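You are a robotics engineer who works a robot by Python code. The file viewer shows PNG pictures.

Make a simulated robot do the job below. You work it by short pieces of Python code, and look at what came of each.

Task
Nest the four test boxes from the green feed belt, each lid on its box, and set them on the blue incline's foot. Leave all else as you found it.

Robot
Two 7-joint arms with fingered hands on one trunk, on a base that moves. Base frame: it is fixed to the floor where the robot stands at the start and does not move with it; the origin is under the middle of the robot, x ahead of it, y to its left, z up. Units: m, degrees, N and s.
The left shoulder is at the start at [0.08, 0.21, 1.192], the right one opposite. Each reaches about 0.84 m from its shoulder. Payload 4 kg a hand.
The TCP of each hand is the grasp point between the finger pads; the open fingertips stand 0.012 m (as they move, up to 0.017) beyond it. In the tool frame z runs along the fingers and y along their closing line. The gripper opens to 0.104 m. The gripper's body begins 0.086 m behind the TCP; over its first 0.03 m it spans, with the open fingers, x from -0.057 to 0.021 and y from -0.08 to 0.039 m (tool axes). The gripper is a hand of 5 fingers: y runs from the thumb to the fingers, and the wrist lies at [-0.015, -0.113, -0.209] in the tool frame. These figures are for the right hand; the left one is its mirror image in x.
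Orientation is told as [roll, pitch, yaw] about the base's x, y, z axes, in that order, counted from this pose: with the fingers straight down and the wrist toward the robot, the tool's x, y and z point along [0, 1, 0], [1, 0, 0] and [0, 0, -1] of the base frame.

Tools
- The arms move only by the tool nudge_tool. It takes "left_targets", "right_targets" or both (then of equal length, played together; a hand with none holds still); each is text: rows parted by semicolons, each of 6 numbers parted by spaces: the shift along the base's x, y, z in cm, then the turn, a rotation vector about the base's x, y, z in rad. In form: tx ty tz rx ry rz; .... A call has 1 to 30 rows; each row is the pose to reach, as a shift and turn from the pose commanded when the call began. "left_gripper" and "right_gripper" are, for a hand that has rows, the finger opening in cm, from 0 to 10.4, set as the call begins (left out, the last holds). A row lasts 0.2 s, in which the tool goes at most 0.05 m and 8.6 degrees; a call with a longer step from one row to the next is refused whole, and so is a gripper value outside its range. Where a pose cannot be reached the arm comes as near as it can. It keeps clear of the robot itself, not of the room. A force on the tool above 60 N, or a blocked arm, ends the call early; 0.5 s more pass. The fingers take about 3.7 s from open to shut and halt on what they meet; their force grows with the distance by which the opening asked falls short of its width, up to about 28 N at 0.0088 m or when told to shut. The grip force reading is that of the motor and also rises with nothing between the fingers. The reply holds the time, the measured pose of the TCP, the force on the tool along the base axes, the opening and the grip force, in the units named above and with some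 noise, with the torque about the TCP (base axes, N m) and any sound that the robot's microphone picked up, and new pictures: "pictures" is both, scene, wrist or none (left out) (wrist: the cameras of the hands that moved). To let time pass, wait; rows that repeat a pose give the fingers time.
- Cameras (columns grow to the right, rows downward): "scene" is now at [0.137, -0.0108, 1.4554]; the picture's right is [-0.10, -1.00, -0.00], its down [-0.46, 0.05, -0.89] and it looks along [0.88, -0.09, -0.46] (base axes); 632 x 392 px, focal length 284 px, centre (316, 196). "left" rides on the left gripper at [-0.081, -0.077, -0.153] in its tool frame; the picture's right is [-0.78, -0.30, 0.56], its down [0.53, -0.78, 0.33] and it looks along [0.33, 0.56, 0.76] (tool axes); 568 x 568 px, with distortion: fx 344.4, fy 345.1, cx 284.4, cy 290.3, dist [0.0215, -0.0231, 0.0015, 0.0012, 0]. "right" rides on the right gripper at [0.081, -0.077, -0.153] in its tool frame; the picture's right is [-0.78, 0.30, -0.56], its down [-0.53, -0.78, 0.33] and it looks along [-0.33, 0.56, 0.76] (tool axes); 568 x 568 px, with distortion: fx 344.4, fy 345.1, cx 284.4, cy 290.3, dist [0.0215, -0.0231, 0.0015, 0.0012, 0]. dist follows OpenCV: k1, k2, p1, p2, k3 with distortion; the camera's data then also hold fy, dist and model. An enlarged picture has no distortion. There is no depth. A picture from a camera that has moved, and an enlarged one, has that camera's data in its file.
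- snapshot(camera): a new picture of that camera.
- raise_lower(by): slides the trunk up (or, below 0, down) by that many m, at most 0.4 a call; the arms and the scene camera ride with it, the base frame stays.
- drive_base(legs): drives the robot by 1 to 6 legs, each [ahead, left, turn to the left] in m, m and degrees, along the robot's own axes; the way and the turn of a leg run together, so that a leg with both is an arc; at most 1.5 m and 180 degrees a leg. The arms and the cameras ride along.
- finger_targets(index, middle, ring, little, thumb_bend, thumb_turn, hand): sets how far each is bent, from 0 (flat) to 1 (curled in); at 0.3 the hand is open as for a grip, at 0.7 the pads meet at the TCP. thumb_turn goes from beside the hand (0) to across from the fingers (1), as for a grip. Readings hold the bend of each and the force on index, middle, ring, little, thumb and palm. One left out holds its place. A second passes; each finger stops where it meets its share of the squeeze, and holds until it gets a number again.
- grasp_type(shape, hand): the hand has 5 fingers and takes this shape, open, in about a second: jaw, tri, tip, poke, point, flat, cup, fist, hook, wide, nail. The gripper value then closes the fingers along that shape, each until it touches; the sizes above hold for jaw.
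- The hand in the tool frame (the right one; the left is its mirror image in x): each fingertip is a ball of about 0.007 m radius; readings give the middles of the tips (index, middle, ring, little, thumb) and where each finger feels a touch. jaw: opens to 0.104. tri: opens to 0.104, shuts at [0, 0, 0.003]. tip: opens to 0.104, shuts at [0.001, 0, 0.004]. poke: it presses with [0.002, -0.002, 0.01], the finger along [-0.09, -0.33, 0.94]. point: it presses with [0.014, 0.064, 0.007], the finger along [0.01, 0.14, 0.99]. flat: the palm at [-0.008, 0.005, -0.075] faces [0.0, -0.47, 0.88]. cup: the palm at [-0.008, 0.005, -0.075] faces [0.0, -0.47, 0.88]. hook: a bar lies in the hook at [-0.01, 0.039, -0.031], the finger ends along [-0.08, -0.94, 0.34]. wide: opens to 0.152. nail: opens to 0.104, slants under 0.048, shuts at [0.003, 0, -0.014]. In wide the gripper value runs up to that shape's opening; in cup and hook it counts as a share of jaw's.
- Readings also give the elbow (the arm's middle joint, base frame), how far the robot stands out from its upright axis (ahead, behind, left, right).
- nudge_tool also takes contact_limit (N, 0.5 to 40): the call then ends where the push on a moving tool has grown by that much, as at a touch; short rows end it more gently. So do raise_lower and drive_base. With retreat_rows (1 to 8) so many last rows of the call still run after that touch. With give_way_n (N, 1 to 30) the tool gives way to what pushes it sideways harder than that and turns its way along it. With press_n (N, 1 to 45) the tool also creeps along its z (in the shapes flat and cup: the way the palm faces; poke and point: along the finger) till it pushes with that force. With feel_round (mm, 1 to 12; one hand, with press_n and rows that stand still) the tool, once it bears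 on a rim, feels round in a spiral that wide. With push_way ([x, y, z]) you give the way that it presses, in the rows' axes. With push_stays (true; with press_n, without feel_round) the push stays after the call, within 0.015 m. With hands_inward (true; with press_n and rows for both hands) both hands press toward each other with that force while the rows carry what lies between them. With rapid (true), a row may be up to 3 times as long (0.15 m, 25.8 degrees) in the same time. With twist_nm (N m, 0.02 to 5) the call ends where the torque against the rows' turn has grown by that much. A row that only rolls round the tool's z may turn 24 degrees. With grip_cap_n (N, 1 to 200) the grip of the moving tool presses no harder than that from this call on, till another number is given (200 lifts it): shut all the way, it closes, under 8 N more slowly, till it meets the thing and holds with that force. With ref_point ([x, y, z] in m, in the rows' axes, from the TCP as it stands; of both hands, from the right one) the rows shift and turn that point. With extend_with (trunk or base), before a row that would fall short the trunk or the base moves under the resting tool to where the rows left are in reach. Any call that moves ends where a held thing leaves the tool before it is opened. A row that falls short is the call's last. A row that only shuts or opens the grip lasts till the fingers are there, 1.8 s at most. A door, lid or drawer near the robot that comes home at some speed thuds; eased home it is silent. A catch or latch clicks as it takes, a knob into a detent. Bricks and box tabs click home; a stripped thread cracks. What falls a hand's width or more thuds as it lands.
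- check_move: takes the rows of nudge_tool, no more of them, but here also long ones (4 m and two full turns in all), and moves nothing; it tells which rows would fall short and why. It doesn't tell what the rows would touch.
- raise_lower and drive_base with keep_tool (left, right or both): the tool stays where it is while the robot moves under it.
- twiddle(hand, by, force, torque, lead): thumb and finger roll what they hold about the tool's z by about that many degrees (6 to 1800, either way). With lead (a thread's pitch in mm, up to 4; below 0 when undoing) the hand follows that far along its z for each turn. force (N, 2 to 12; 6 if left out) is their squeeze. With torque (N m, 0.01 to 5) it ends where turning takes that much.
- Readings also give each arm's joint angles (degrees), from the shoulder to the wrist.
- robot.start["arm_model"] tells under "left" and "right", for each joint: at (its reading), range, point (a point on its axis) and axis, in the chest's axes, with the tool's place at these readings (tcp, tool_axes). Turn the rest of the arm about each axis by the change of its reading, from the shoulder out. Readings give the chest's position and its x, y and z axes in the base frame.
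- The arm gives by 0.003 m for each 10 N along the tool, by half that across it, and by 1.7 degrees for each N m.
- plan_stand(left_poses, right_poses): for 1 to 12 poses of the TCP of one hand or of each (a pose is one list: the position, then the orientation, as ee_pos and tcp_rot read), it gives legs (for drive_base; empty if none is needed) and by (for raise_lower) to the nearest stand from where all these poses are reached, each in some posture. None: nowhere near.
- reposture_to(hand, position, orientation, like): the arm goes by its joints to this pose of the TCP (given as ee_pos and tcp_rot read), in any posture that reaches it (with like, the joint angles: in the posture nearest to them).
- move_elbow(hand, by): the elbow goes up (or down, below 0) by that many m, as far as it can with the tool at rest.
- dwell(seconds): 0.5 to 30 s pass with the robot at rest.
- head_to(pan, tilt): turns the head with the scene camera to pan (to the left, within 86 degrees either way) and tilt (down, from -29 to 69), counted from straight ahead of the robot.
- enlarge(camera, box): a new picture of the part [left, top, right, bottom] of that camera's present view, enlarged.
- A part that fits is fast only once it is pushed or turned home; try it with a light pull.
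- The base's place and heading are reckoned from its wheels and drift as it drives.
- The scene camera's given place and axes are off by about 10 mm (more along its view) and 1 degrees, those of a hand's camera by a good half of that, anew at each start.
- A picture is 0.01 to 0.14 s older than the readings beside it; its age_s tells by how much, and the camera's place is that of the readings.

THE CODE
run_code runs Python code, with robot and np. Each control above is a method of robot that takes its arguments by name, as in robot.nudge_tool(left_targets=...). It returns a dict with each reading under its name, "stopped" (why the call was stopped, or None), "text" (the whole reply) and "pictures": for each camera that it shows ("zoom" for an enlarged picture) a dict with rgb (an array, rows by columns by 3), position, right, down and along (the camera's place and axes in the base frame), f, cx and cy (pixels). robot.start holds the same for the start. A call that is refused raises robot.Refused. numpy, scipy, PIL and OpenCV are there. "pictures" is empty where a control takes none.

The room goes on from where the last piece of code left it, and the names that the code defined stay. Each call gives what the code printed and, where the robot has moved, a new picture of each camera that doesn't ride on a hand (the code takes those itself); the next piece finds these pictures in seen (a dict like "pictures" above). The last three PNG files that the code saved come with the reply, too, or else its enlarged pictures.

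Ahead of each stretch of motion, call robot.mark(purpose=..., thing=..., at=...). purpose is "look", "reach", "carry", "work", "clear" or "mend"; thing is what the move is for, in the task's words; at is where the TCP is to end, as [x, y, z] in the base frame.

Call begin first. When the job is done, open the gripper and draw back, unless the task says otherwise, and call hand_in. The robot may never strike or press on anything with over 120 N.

Request:
begin()

```text
The code runs in /workdir/runs/start0.
clock: 0.0
left_ee_pos: [0.3274, 0.1557, 0.9343]
left_tcp_rot: [0.0, 0.1, 0.0]
left_ft_force: [0.0, 0.4, 0.6]
left_wrist_torque: [-0.01, 0.0, -0.01]
left_finger_gap: 0.1035
left_finger_force: 0.1
left_shape: jaw
left_bend: [0.3, 0.3, 0.3, 0.3, 0.3, 0.97]
left_finger forces: [0.0, 0.1, 0.0, 0.0, 0.0, 0.0]
left_fingertips: [[-0.0057, 0.0576, 0.0032], [0.0114, 0.0591, 0.0038], [0.0272, 0.0605, 0.0003], [0.043, 0.0577, -0.0186], [0.0005, -0.0598, 0.0019]]
left_joint angles: [-5.3, -1.4, -10.9, 144.5, -10.3, -106.9, 9.8]
left_elbow: [0.0513, 0.2169, 0.8934]
right_ee_pos: [0.499, -0.2716, 0.9562]
right_tcp_rot: [-0.1, 0.2, 0.0]
right_ft_force: [0.3, -1.4, -0.3]
right_wrist_torque: [-0.02, -0.01, -0.04]
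right_finger_gap: 0.1036
right_finger_force: 0.0
right_shape: jaw
right_bend: [0.3, 0.3, 0.3, 0.3, 0.3, 0.97]
right_finger forces: [0.0, 0.0, 0.1, 0.0, 0.1, 0.0]
right_fingertips: [[0.0062, 0.0577, 0.0033], [-0.0113, 0.0592, 0.0035], [-0.0276, 0.0589, 0.0003], [-0.0423, 0.0568, -0.0186], [-0.0004, -0.0596, 0.0022]]
right_joint angles: [16.0, 30.5, -2.3, 109.6, 9.6, -103.6, -8.3]
right_elbow: [0.2093, -0.2469, 0.9229]
trunk travel left (down, up): [-0.567, 0.273]
robot x, y, heading: [-0.0031, 0.0015, -0.1]
stands out: [0.574, 0.27, 0.28, 0.334]
chest position: [0.0007, -0.0005, 1.191]
chest axes: [[1.0, 0.0, -0.0018], [0.0, 1.0, 0.0003], [0.0018, -0.0003, 1.0]]
head pan, tilt: [-5.7, 27.3]
at 0 s; pictures: scene
```

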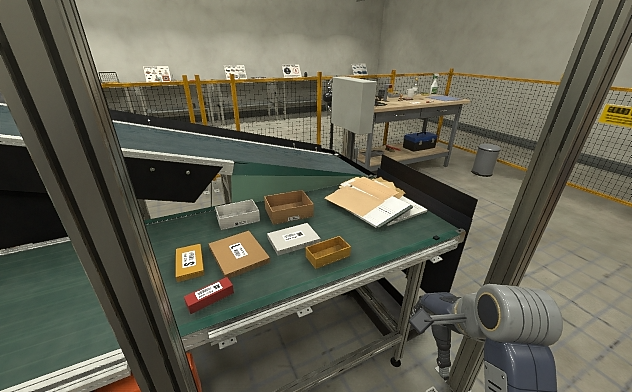

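```python
from PIL import Image
import json
print(robot.start.keys())
p=robot.start['pictures']['scene']
print({k:v for k,v in p.items() if k!='rgb'})
print(robot.start['arm_model'])
r=robot.enlarge(camera='scene',box=[160,170,370,320])
z=r['pictures']['zoom']; print({k:v for k,v in z.items() if k!='rgb'}, z['rgb'].shape)
Image.fromarray(z['rgb']).save('z1.png')
r=robot.enlarge(camera='scene',box=[220,110,480,280])
z2=r['pictures']['zoom']
Image.fromarray(z2['rgb']).save('z2.png')
r=robot.enlarge(camera='scene',box=[0,80,300,280])
z3=r['pictures']['zoom']
Image.fromarray(z3['rgb']).save('z3.png')
```

```text
dict_keys(['stopped', 'text', 'clock', 'left_ee_pos', 'left_tcp_rot', 'left_ft_force', 'left_wrist_torque', 'left_finger_gap', 'left_finger_force', 'left_shape', 'left_bend', 'left_finger forces', 'left_fingertips', 'left_joint angles', 'left_elbow', 'right_ee_pos', 'right_tcp_rot', 'right_ft_force', 'right_wrist_torque', 'right_finger_gap', 'right_finger_force', 'right_shape', 'right_bend', 'right_finger forces', 'right_fingertips', 'right_joint angles', 'right_elbow', 'trunk travel left (down, up)', 'robot x, y, heading', 'stands out', 'chest position', 'chest axes', 'head pan, tilt', 'pictures', 'arm_model'])
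{'position': array([ 0.137 , -0.0108,  1.4554]), 'right': array([-9.900e-02, -9.951e-01, -1.000e-04]), 'down': array([-0.4583,  0.0457, -0.8876]), 'along': array([ 0.8833, -0.0879, -0.4606]), 'f': 283.5, 'cx': 316.0, 'cy': 196.0, 'age_s': 0.017}
{'left': {'at': [-5.33, -1.43, -10.85, 144.52, -10.34, -106.89, 9.85], 'range': [[-107.0, 107.0], [-66.0, 124.0], [-147.0, 147.0], [2.0, 147.0], [-164.0, 164.0], [-115.0, 115.0], [-172.0, 172.0]], 'point': [[0.0777, 0.2104, 0.0702], [0.0779, 0.2103, 0.0002], [0.0758, 0.2105, -0.0898], [0.0517, 0.2165, -0.2993], [0.0917, 0.2053, -0.2104], [0.2092, 0.172, -0.047], [0.2515, 0.172, -0.1028]], 'axis': [[-0.0018, 0.0003, 1.0], [-0.093, -0.9957, 0.0001], [0.0231, -0.002, 0.9997], [-0.2787, -0.9604, 0.0045], [-0.576, 0.1634, -0.8009], [-0.1363, -0.9853, -0.1031], [-0.6039, 0.0001, 0.7971]], 'slides': [False, False, False, False, False, False, False], 'tcp': [0.3232, 0.157, -0.256], 'tool_axes': [[0.0, 1.0, -0.0002], [1.0, 0.0, 0.0026], [0.0026, -0.0002, -1.0]]}, 'right': {'at': [15.99, 30.51, -2.31, 109.61, 9.59, -103.58, -8.26], 'range': [[-107.0, 107.0], [-66.0, 124.0], [-147.0, 147.0], [2.0, 147.0], [-164.0, 164.0], [-115.0, 115.0], [-172.0, 172.0]], 'point': [[0.0777, -0.2096, 0.0703], [0.0779, -0.2097, 0.0003], [0.1219, -0.2223, -0.0772], [0.208, -0.2477, -0.2681], [0.2531, -0.2572, -0.1815], [0.3806, -0.2856, -0.0248], [0.4229, -0.2857, -0.0806]], 'axis': [[0.0018, -0.0003, -1.0], [-0.2754, -0.9613, -0.0002], [0.4895, -0.1401, -0.8607], [-0.2418, -0.9701, 0.0203], [0.6249, -0.1396, 0.7681], [-0.1147, -0.9896, -0.0866], [0.6039, -0.0003, -0.797]], 'slides': [False, False, False, False, False, False, False], 'tcp': [0.4946, -0.2707, -0.2338], 'tool_axes': [[0.0001, 1.0, -0.0002], [1.0, -0.0001, 0.0027], [0.0027, -0.0002, -1.0]]}}
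{'position': array([ 0.137 , -0.0108,  1.4554]), 'right': array([-9.900e-02, -9.951e-01, -1.000e-04]), 'down': array([-0.4583,  0.0457, -0.8876]), 'along': array([ 0.8833, -0.0879, -0.4606]), 'f': 740.9, 'cx': 449.3, 'cy': 67.9, 'age_s': 0.017} (392, 632, 3)
at 0 s; pictures: z1.png, z2.png, z3.png
```

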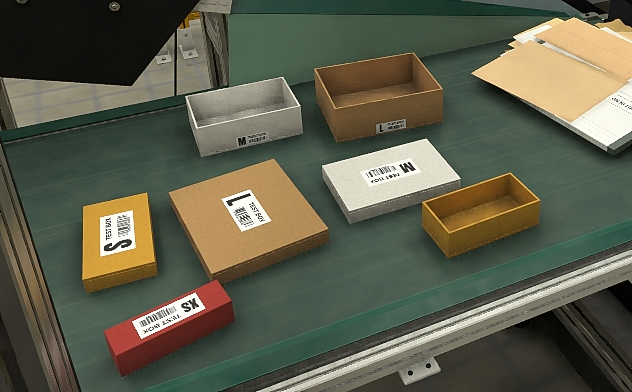

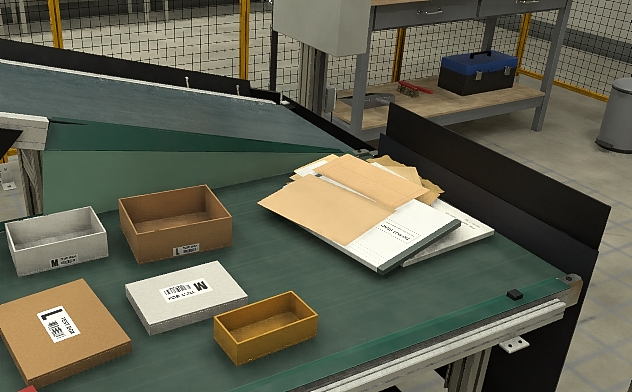

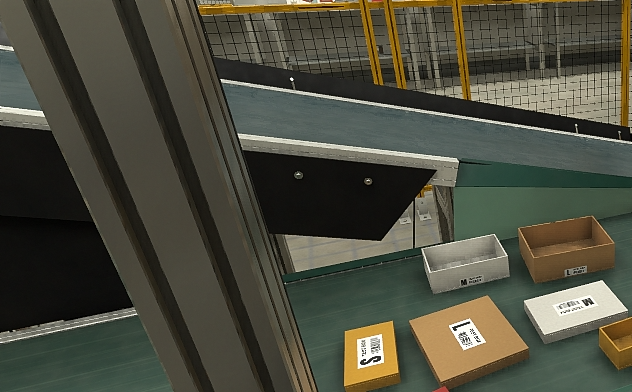

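```python
import pickle, cv2
views={}
def keep(name,p):
    views[name]=p
    Image.fromarray(p['rgb']).save(name+'.png')
views['s0']=robot.start['pictures']['scene']; views['z1']=z; views['z2']=z2; views['z3']=z3
def zoomtiles(prefix,boxes,cam='scene'):
    for i,b in enumerate(boxes):
        views[f'{prefix}{i}']=robot.enlarge(camera=cam,box=b)['pictures']['zoom']
def mosaic(cam='scene',region=(0,0,632,392),k=3):
    # stitch enlarged tiles into a high-res picture with its own intrinsics
    base=robot.snapshot(camera=cam)['pictures'][cam]
    H0,W0=base['rgb'].shape[:2]
    x0,y0,x1,y1=region
    tw,th=W0/k,H0/k
    W,H=int((x1-x0)*k),int((y1-y0)*k)
    out=np.zeros((H,W,3),np.uint8)
    f=base['f']*k; cx=(base['cx']-x0)*k; cy=(base['cy']-y0)*k
    nx=int(np.ceil((x1-x0-2)/(tw-2))); ny=int(np.ceil((y1-y0-2)/(th-2)))
    xs=np.linspace(x0,x1-tw,nx) if nx>1 else [min(x0,W0-tw)]
    ys=np.linspace(y0,y1-th,ny) if ny>1 else [min(y0,H0-th)]
    for yy in ys:
        for xx in xs:
            t=robot.enlarge(camera=cam,box=[float(xx),float(yy),float(xx+tw),float(yy+th)])['pictures']['zoom']
            s=f/t['f']
            M=np.array([[s,0,cx-s*t['cx']+0.5*(s-1)],[0,s,cy-s*t['cy']+0.5*(s-1)]])
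            w=cv2.warpAffine(t['rgb'],M,(W,H),flags=cv2.INTER_LINEAR)
            m=cv2.warpAffine(np.full(t['rgb'].shape[:2],255,np.uint8),M,(W,H))==255
            out[m]=w[m]
    return dict(rgb=out,position=t['position'],right=t['right'],down=t['down'],along=t['along'],f=f,cx=cx,cy=cy)
m0=mosaic(k=3); keep('m0',m0)
views['m0b']=mosaic(region=(150,160,480,340),k=6)
print(m0['rgb'].shape)
```

```text
(1176, 1896, 3)
at 0 s; pictures: m0.png
```

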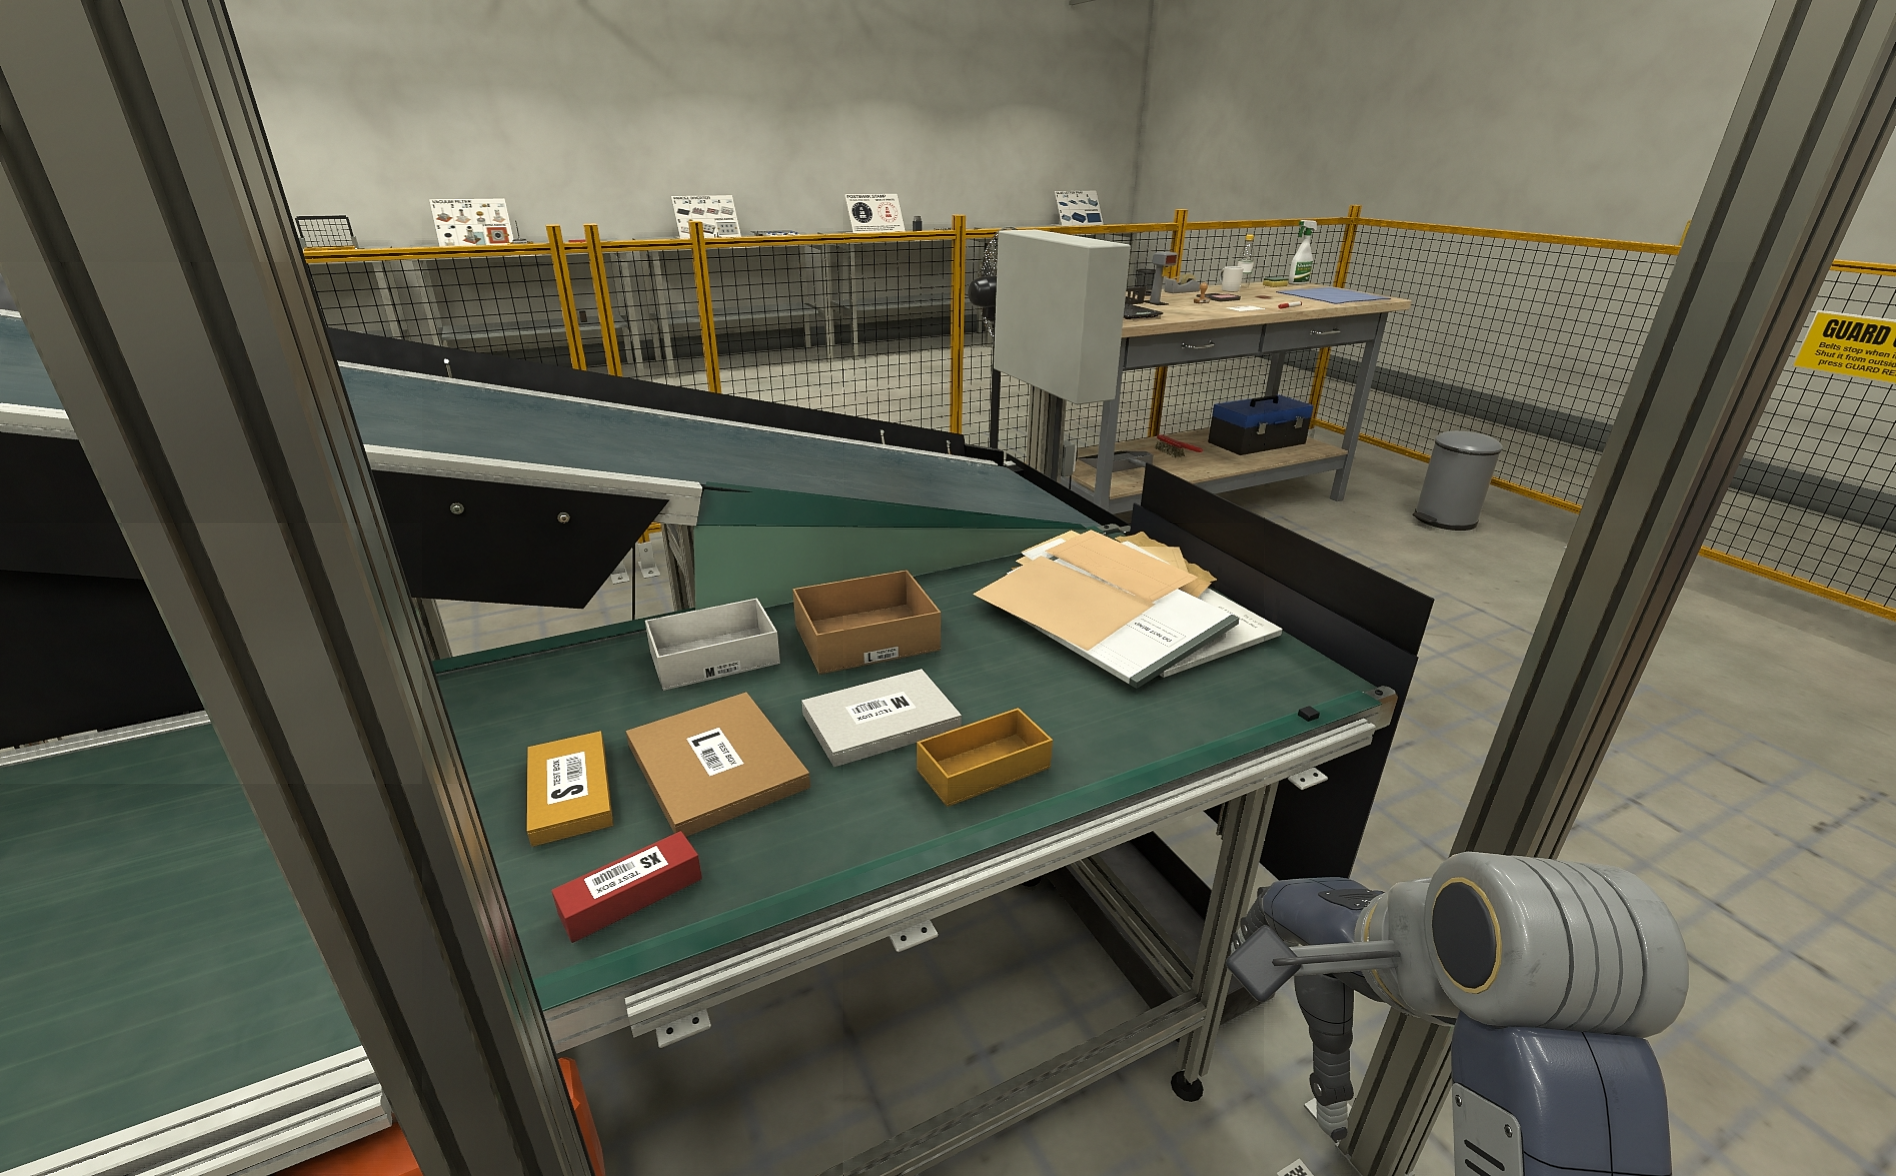

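```python
robot.mark(purpose='look',thing='floor and posts by the green feed belt',at=list(robot.start['right_ee_pos']))
r=robot.head_to(pan=25,tilt=58)
keep('m1',mosaic(k=2))
r=robot.head_to(pan=-55,tilt=42)
keep('m2',mosaic(k=2))
print(r['text'])
```

```text
clock: 3.3
left_ee_pos: [0.3274, 0.1556, 0.934]
left_tcp_rot: [0.0, 0.1, 0.0]
left_ft_force: [-0.8, 0.2, -0.3]
left_wrist_torque: [0.01, -0.02, -0.01]
left_finger_gap: 0.1035
left_finger_force: 0.1
left_shape: jaw
left_bend: [0.3, 0.3, 0.3, 0.3, 0.3, 0.97]
left_finger forces: [0.1, 0.1, 0.0, 0.1, 0.1, 0.0]
left_fingertips: [[-0.0057, 0.0576, 0.0032], [0.0114, 0.0591, 0.0038], [0.0272, 0.0605, 0.0003], [0.043, 0.0577, -0.0186], [0.0005, -0.0598, 0.0019]]
left_joint angles: [-5.4, -1.5, -10.9, 144.5, -10.4, -106.9, 9.9]
left_elbow: [0.0513, 0.2169, 0.8934]
right_ee_pos: [0.4991, -0.2718, 0.9565]
right_tcp_rot: [-0.1, 0.2, 0.0]
right_ft_force: [1.0, 0.4, 0.4]
right_wrist_torque: [0.02, -0.03, -0.02]
right_finger_gap: 0.1036
right_finger_force: 0.1
right_shape: jaw
right_bend: [0.3, 0.3, 0.3, 0.3, 0.3, 0.97]
right_finger forces: [0.1, 0.0, 0.0, 0.0, 0.0, 0.0]
right_fingertips: [[0.0062, 0.0577, 0.0033], [-0.0113, 0.0592, 0.0035], [-0.0276, 0.0589, 0.0003], [-0.0423, 0.0568, -0.0186], [-0.0004, -0.0596, 0.0022]]
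right_joint angles: [16.0, 30.6, -2.3, 109.6, 9.6, -103.7, -8.3]
right_elbow: [0.2093, -0.2469, 0.9229]
trunk travel left (down, up): [-0.567, 0.273]
robot x, y, heading: [-0.0031, 0.0015, -0.1]
stands out: [0.574, 0.27, 0.28, 0.334]
chest position: [0.0007, -0.0006, 1.191]
chest axes: [[1.0, 0.0, -0.0018], [0.0, 1.0, 0.0003], [0.0018, -0.0003, 1.0]]
head pan, tilt: [-55.0, 41.9]
at 3 s; pictures: scene, m1.png, m2.png
```

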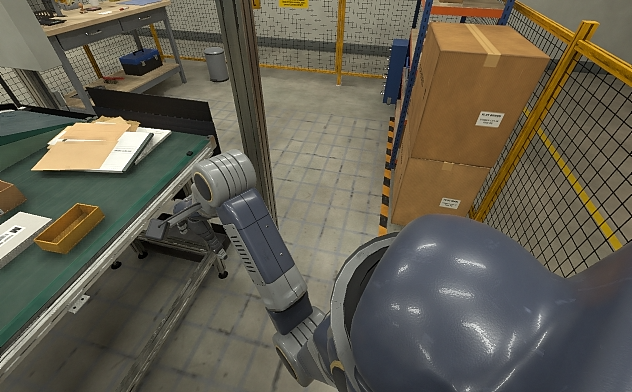

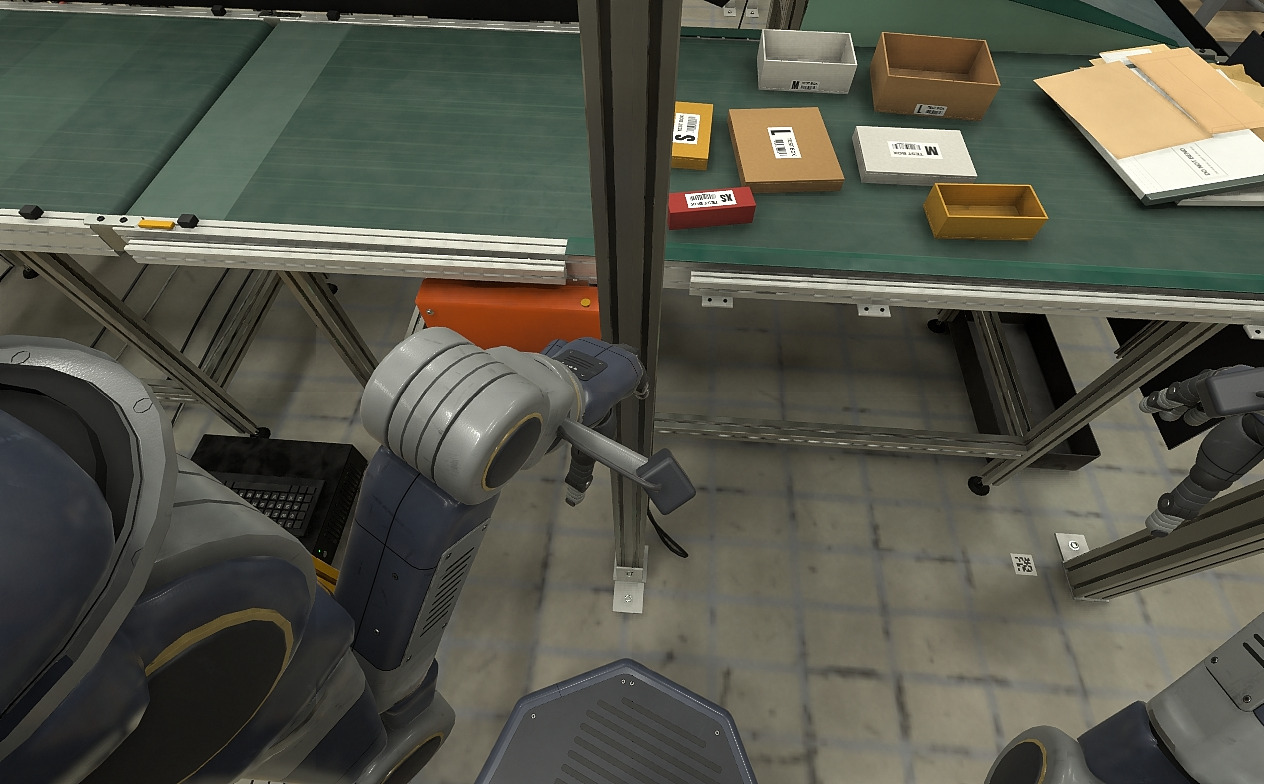

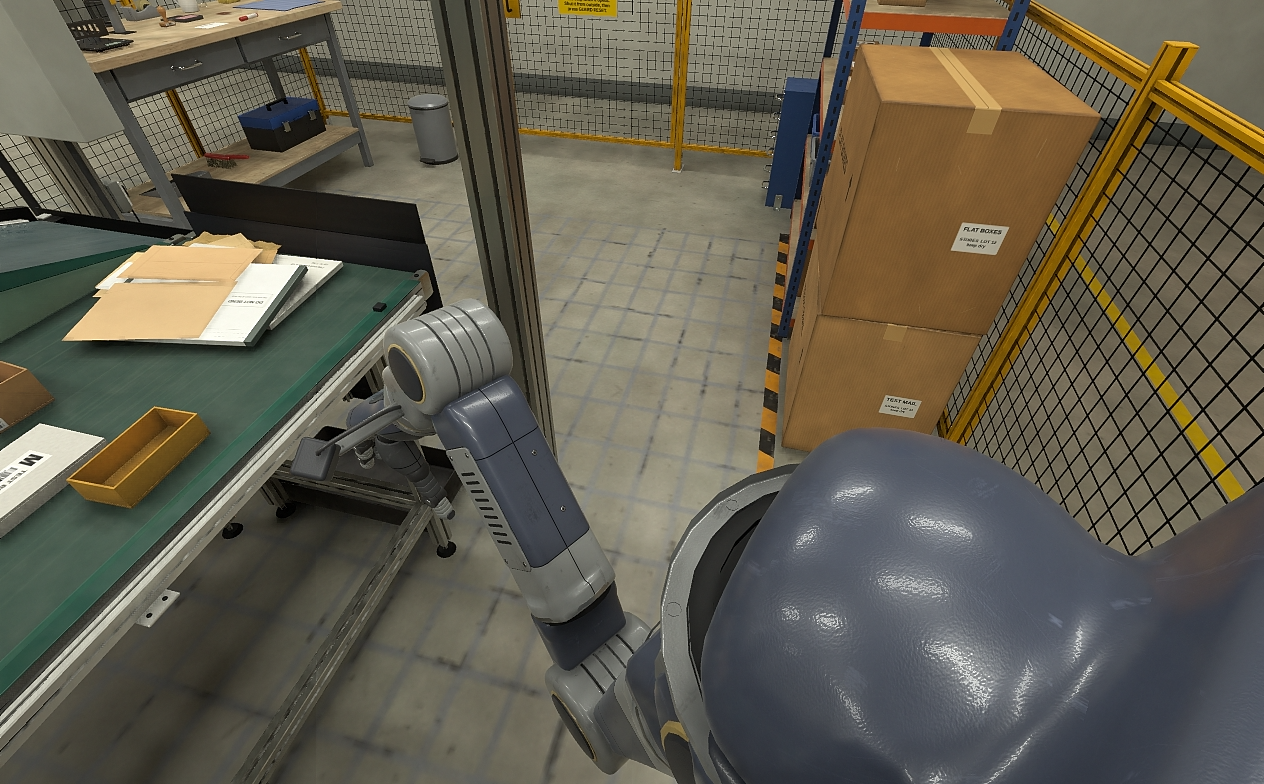

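```python
np.set_printoptions(precision=4,suppress=True,linewidth=160)
def ray(p,u,v):
    if 'dist' in p and p['dist'] is not None:
        K=np.array([[p['f'],0,p['cx']],[0,p.get('fy',p['f']),p['cy']],[0,0,1]])
        x,y=cv2.undistortPoints(np.array([[[u,v]]],float),K,np.array(p['dist'],float))[0,0]
    else:
        x=(u-p['cx'])/p['f']; y=(v-p['cy'])/p['f']
    d=x*np.array(p['right'])+y*np.array(p['down'])+np.array(p['along'])
    return np.array(p['position'],float),d/np.linalg.norm(d)
def onz(p,u,v,zz):
    o,d=ray(p,u,v); return o+d*(zz-o[2])/d[2]
def proj(p,X):
    X=np.atleast_2d(X)-p['position']
    c=np.stack([X@p['right'],X@p['down'],X@p['along']],1)
    if 'dist' in p and p['dist'] is not None:
        K=np.array([[p['f'],0,p['cx']],[0,p.get('fy',p['f']),p['cy']],[0,0,1]])
        return cv2.projectPoints(c,np.zeros(3),np.zeros(3),K,np.array(p['dist'],float))[0][:,0]
    return np.stack([p['cx']+p['f']*c[:,0]/c[:,2],p['cy']+p['f']*c[:,1]/c[:,2]],1)
def tri(obs):
    A=np.zeros((3,3));b=np.zeros(3)
    for p,u,v in obs:
        o,d=ray(p,u,v); M=np.eye(3)-np.outer(d,d); A+=M; b+=M@o
    X=np.linalg.solve(A,b)
    return X,[np.round(proj(p,X)[0]-[u,v],1) for p,u,v in obs]
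m1=views['m1'];m2=views['m2']
for n in ['m0','m1','m2']: print(n,views[n]['position'])
print('Lpost',onz(m1,617,570,0),onz(m1,644,570,0),onz(m1,628,612,0))
print('Rpost',onz(m1,1062,563,0),onz(m1,1075,599,0),onz(m1,1108,600,0),onz(m1,1056,533,0),onz(m1,1085,534,0))
print('leg',onz(m1,978,487,0.01),onz(m0,1187,1088,0.01),onz(m2,446,549,0.01))
print('base front',onz(m1,627,660,0.25),onz(m1,520,697,0.25),onz(m1,730,712,0.25))
print('Sbox corner',tri([(m0,1019,709),(m1,1031,184),(m2,154,407)]))
print('Sbox corner',tri([(m0,918,743),(m1,935,183),(m2,68,479)]))
print('Sbox bottom',tri([(m0,948,805),(m1,934,238),(m2,130,507)]))
print('bracket',tri([(m0,903,938),(m1,867,311),(m2,152,613)]))
print('stripe',onz(m2,757,470,0),onz(m2,778,235,0),'cartons',onz(m2,783,447,0),'blue',onz(m2,765,207,0))
print('fence',onz(m2,678,170,0),'bin',onz(m2,438,163,0),'bench leg',onz(m2,369,166,0),onz(m0,1338,500,0))
```

```text
m0 [ 0.137  -0.0108  1.4554]
m1 [0.1023 0.0321 1.4056]
m2 [ 0.0869 -0.0782  1.4299]
Lpost [0.4168 0.2203 0.    ] [0.4446 0.1604 0.    ] [0.3399 0.1545 0.    ]
Rpost [ 0.8929 -0.764   0.    ] [ 0.8146 -0.7969  0.    ] [ 0.8451 -0.8681 -0.    ] [ 0.9675 -0.7459  0.    ] [ 0.9955 -0.8124  0.    ]
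leg [ 1.0073 -0.5471  0.01  ] [ 0.9992 -0.512   0.01  ] [ 1.0405 -0.5164  0.01  ]
base front [0.2204 0.0985 0.25  ] [0.0844 0.2472 0.25  ] [ 0.2215 -0.1032  0.25  ]
Sbox corner (array([ 0.779 , -0.146 ,  0.9918]), [array([ 5.2, -1.8]), array([-0.1, -4.3]), array([0.9, 5.5])])
Sbox corner (array([ 0.7503, -0.05  ,  0.9824]), [array([ 5.8, -2.3]), array([-0.1, -4.4]), array([0.8, 6.8])])
Sbox bottom (array([ 0.6966, -0.0708,  0.9546]), [array([ 5. , -1.2]), array([ 0.9, -5.9]), array([2.3, 7. ])])
bracket (array([ 0.586 , -0.0281,  0.926 ]), [array([ 9. , -1.1]), array([-0.2, -6.7]), array([0.8, 8.9])])
stripe [ 0.4425 -1.3037  0.    ] [ 1.0772 -2.8866  0.    ] cartons [ 0.4145 -1.4473  0.    ] blue [ 1.2892 -3.1751 -0.    ]
fence [ 2.0137 -3.3736  0.    ] bin [ 3.421  -2.5375  0.    ] bench leg [ 3.7588 -2.2323  0.    ] [ 3.6307 -2.177   0.    ]
at 3 s; pictures: none, as the robot has not moved
```

```python
a=onz(m1,130,215,0.8);b=onz(m1,565,238,0.8);print(np.degrees(np.arctan2(*(b-a)[[1,0]]))+90)
a=onz(m0,545,1008,0.8);b=onz(m0,1375,700,0.8);print(np.degrees(np.arctan2(*(b-a)[[1,0]]))+90)
TH=np.radians(20)
def Rz(t): return np.array([[np.cos(t),-np.sin(t),0],[np.sin(t),np.cos(t),0],[0,0,1]])
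def toR(X): return np.asarray(X)@Rz(TH)      # base -> room (u ahead to the belt, v left)
def toB(U): return np.asarray(U)@Rz(TH).T
def topdown(p,zz,u0,u1,v0,v1,res=0.002,grid=0.1):
    us=np.arange(u1,u0,-res); vs=np.arange(v1,v0,-res)
    V,U=np.meshgrid(vs,us)
    X=toB(np.stack([U.ravel(),V.ravel(),np.full(U.size,zz)],1))
    q=proj(p,X); q[((X-p['position'])@p['along'])<0.02]=-10
    q=q.reshape(U.shape+(2,)).astype(np.float32)
    im=cv2.remap(p['rgb'],q[...,0]-0.5,q[...,1]-0.5,cv2.INTER_CUBIC).copy()
    if grid:
        ov=im.copy()
        for g in np.arange(np.ceil(u0/grid)*grid,u1,grid):
            y=int(round((u1-g)/res)); cv2.line(ov,(0,y),(im.shape[1],y),(255,255,0),1); cv2.putText(im,f'{g:.2f}',(2,y-2),0,0.4,(255,255,0),1);cv2.putText(ov,f'{g:.2f}',(2,y-2),0,0.4,(255,255,0),1)
        for g in np.arange(np.ceil(v0/grid)*grid,v1,grid):
            x=int(round((v1-g)/res)); cv2.line(ov,(x,0),(x,im.shape[0]),(255,255,0),1); cv2.putText(im,f'{g:.2f}',(x+2,12),0,0.4,(255,255,0),1);cv2.putText(ov,f'{g:.2f}',(x+2,12),0,0.4,(255,255,0),1)
        im=cv2.addWeighted(im,0.7,ov,0.3,0)
    return im
Image.fromarray(topdown(m0,0.8,0.3,2.4,-1.9,0.5)).save('t0.png')
Image.fromarray(topdown(m2,0.0,-0.8,3.2,-4,0.5,res=0.004,grid=0.5)).save('t1.png')
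Image.fromarray(views['m0b']['rgb']).save('t2.png')
```

```text
20.610266009436927
20.857524634006282
at 3 s; pictures: t0.png, t1.png, t2.png
```

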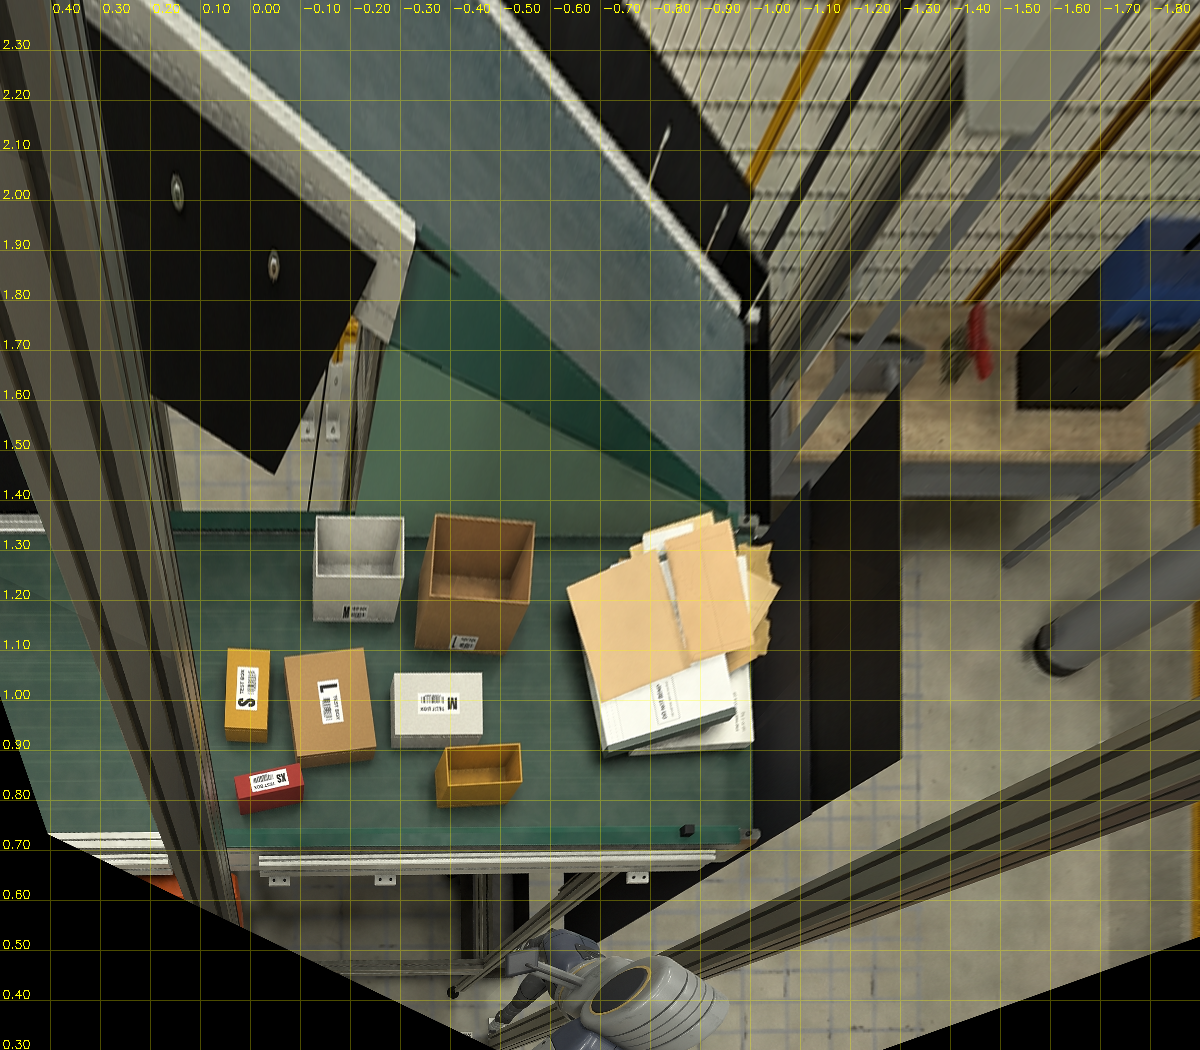

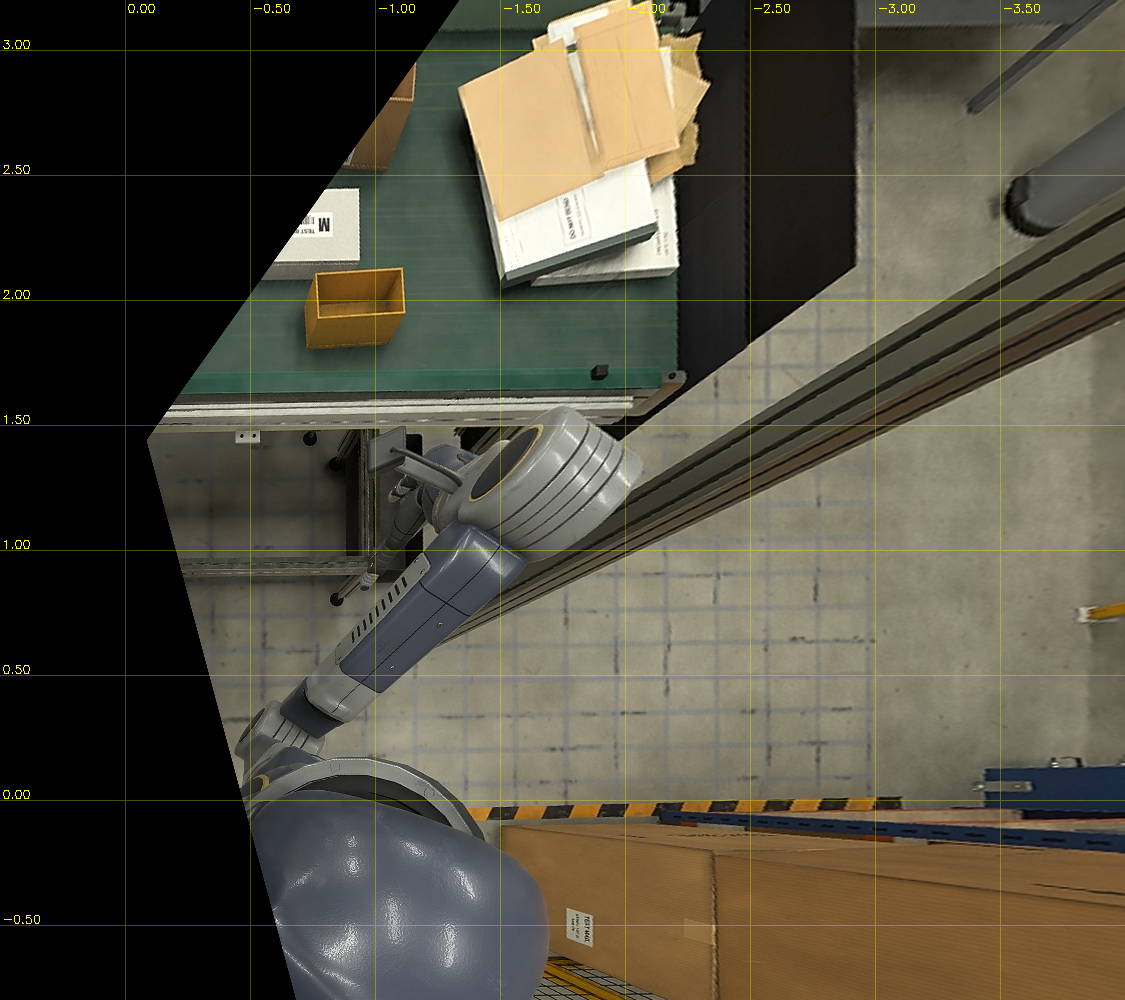

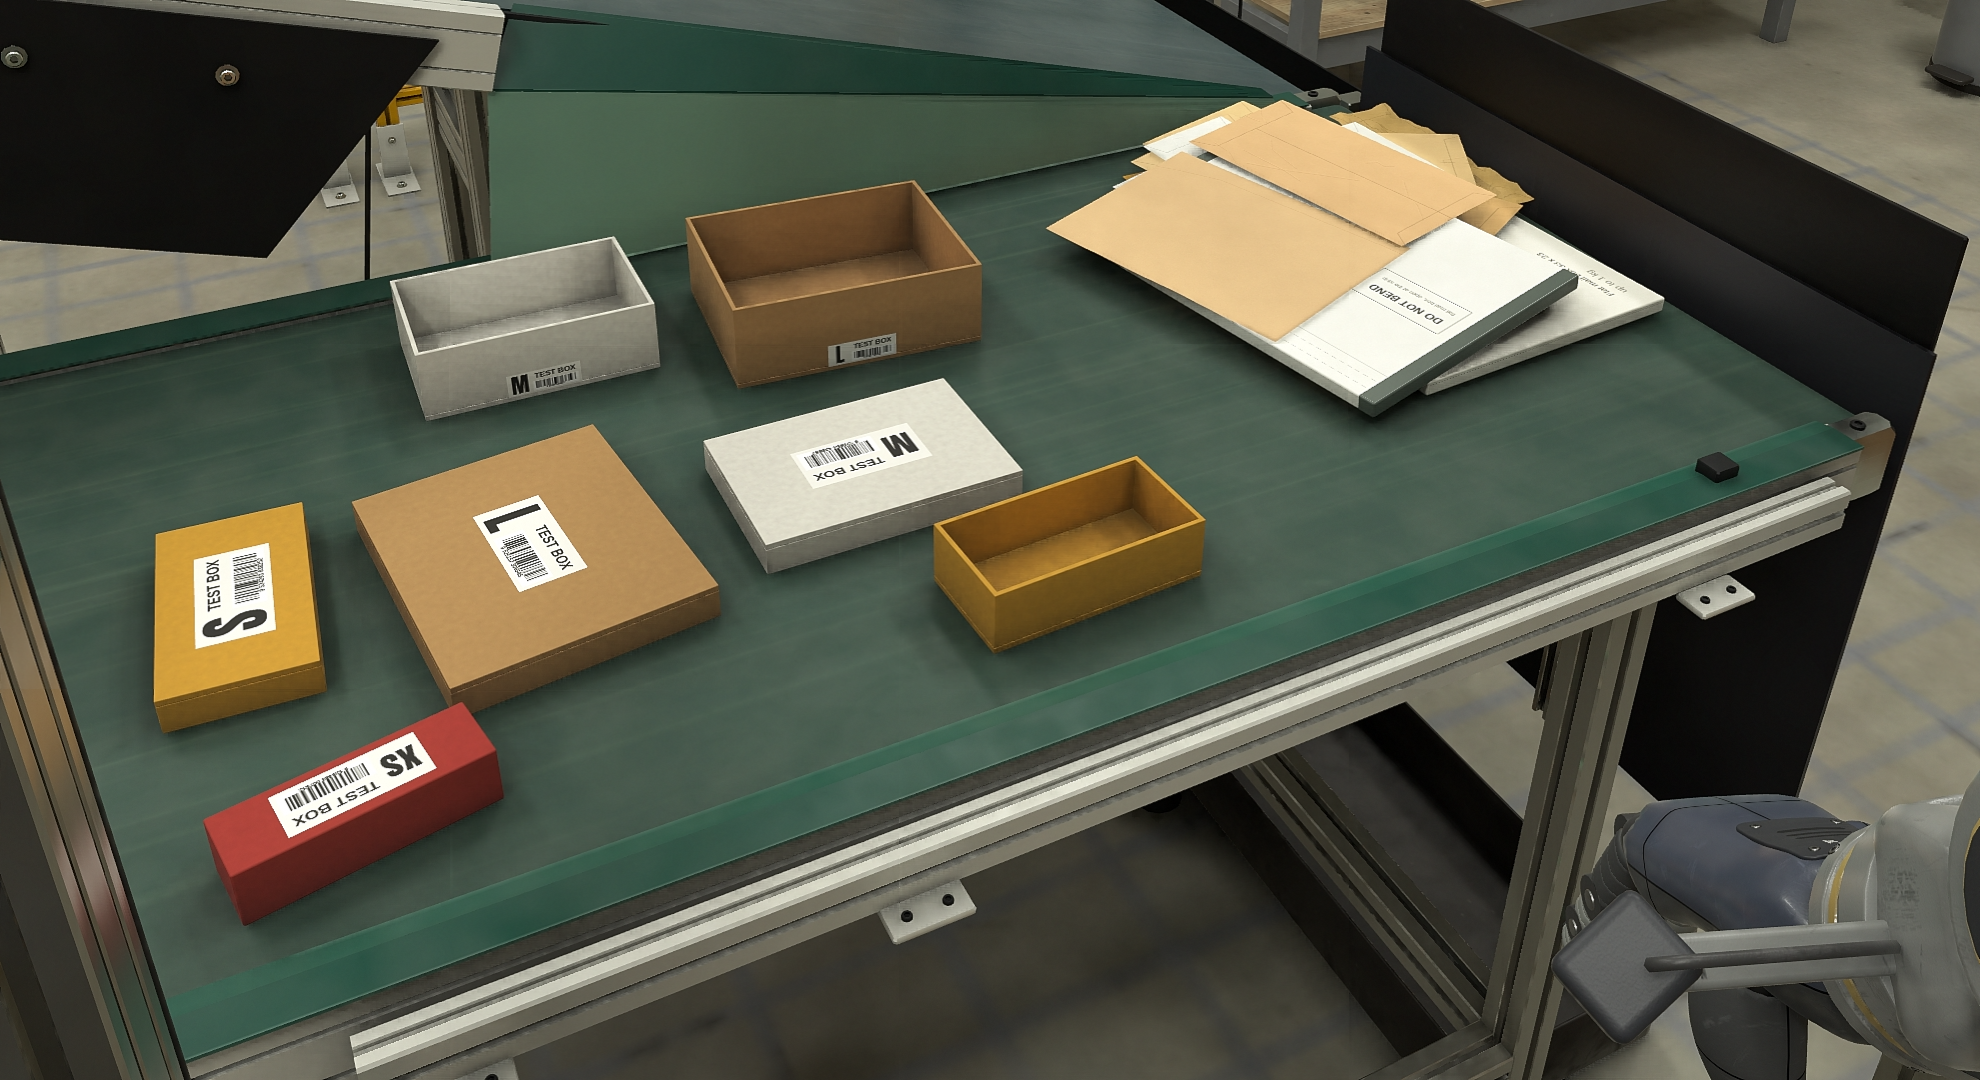

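```python
TH=np.radians(20.7)
def brief(r,hands=('left','right')):
    print('t',r['clock'],'stopped:',r['stopped'],'base',r['robot x, y, heading'],'chest',r['chest position'])
    for h in hands:
        print(h,'pos',r[h+'_ee_pos'],'room',toR(r[h+'_ee_pos']),'rot',r[h+'_tcp_rot'],'F',r[h+'_ft_force'],'T',r[h+'_wrist_torque'],'gap',r[h+'_finger_gap'],'grip',r[h+'_finger_force'],'ff',r[h+'_finger forces'],'elbow(room)',toR(r[h+'_elbow']),'q',r[h+'_joint angles'])
    known=set(robot.start.keys())
    for k in r:
        if k not in known: print('  ',k,':',r[k])
def leg_to(cur,u,v,hd):
    # cur: x,y,heading(deg) in base frame; target in room frame (hd relative to the room)
    d=toB([u,v,0])-np.array([cur[0],cur[1],0]); th=np.radians(hd)+TH-np.radians(cur[2]); th=(th+np.pi)%(2*np.pi)-np.pi
    w=Rz(-(np.radians(cur[2])+th/2))@d/np.sinc(th/2/np.pi)
    return [float(w[0]),float(w[1]),float(np.degrees(th))]
lg=leg_to(r['robot x, y, heading'],0.0,-0.42,0); print(lg)
robot.mark(purpose='reach',thing='the test boxes on the green feed belt',at=toB([0.5,-0.69,0.956]).tolist())
r=robot.drive_base(legs=[lg]); brief(r)
r=robot.head_to(pan=0,tilt=35); rA=r
keep('m3',mosaic(k=3))
```

```text
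[0.07903315668810318, -0.417418502912105, 20.800000000000004]
t 6.3 stopped: None base [0.1549, -0.3975, 21.4] chest [0.1557, -0.3992, 1.1907]
left pos [0.4009, -0.1346, 0.9353] room [ 0.3274 -0.2676  0.9353] rot [0.0, 0.1, 21.3] F [-0.1, -0.2, 0.4] T [-0.05, 0.0, 0.01] gap 0.1035 grip 0.0 ff [0.0, 0.0, 0.0, 0.0, 0.0, 0.0] elbow(room) [ 0.0529 -0.2144  0.8943] q [-5.4, -1.4, -10.9, 144.5, -10.4, -107.0, 9.9]
right pos [0.716, -0.4718, 0.9553] room [ 0.503  -0.6944  0.9553] rot [0.2, 0.1, 21.3] F [-0.3, 0.1, 0.6] T [0.0, -0.01, 0.0] gap 0.1036 grip 0.0 ff [0.0, 0.0, 0.0, 0.0, 0.0, 0.0] elbow(room) [ 0.2153 -0.6725  0.9227] q [16.0, 30.5, -2.3, 109.5, 9.6, -103.6, -8.3]
at 8 s; pictures: scene, m3.png
```

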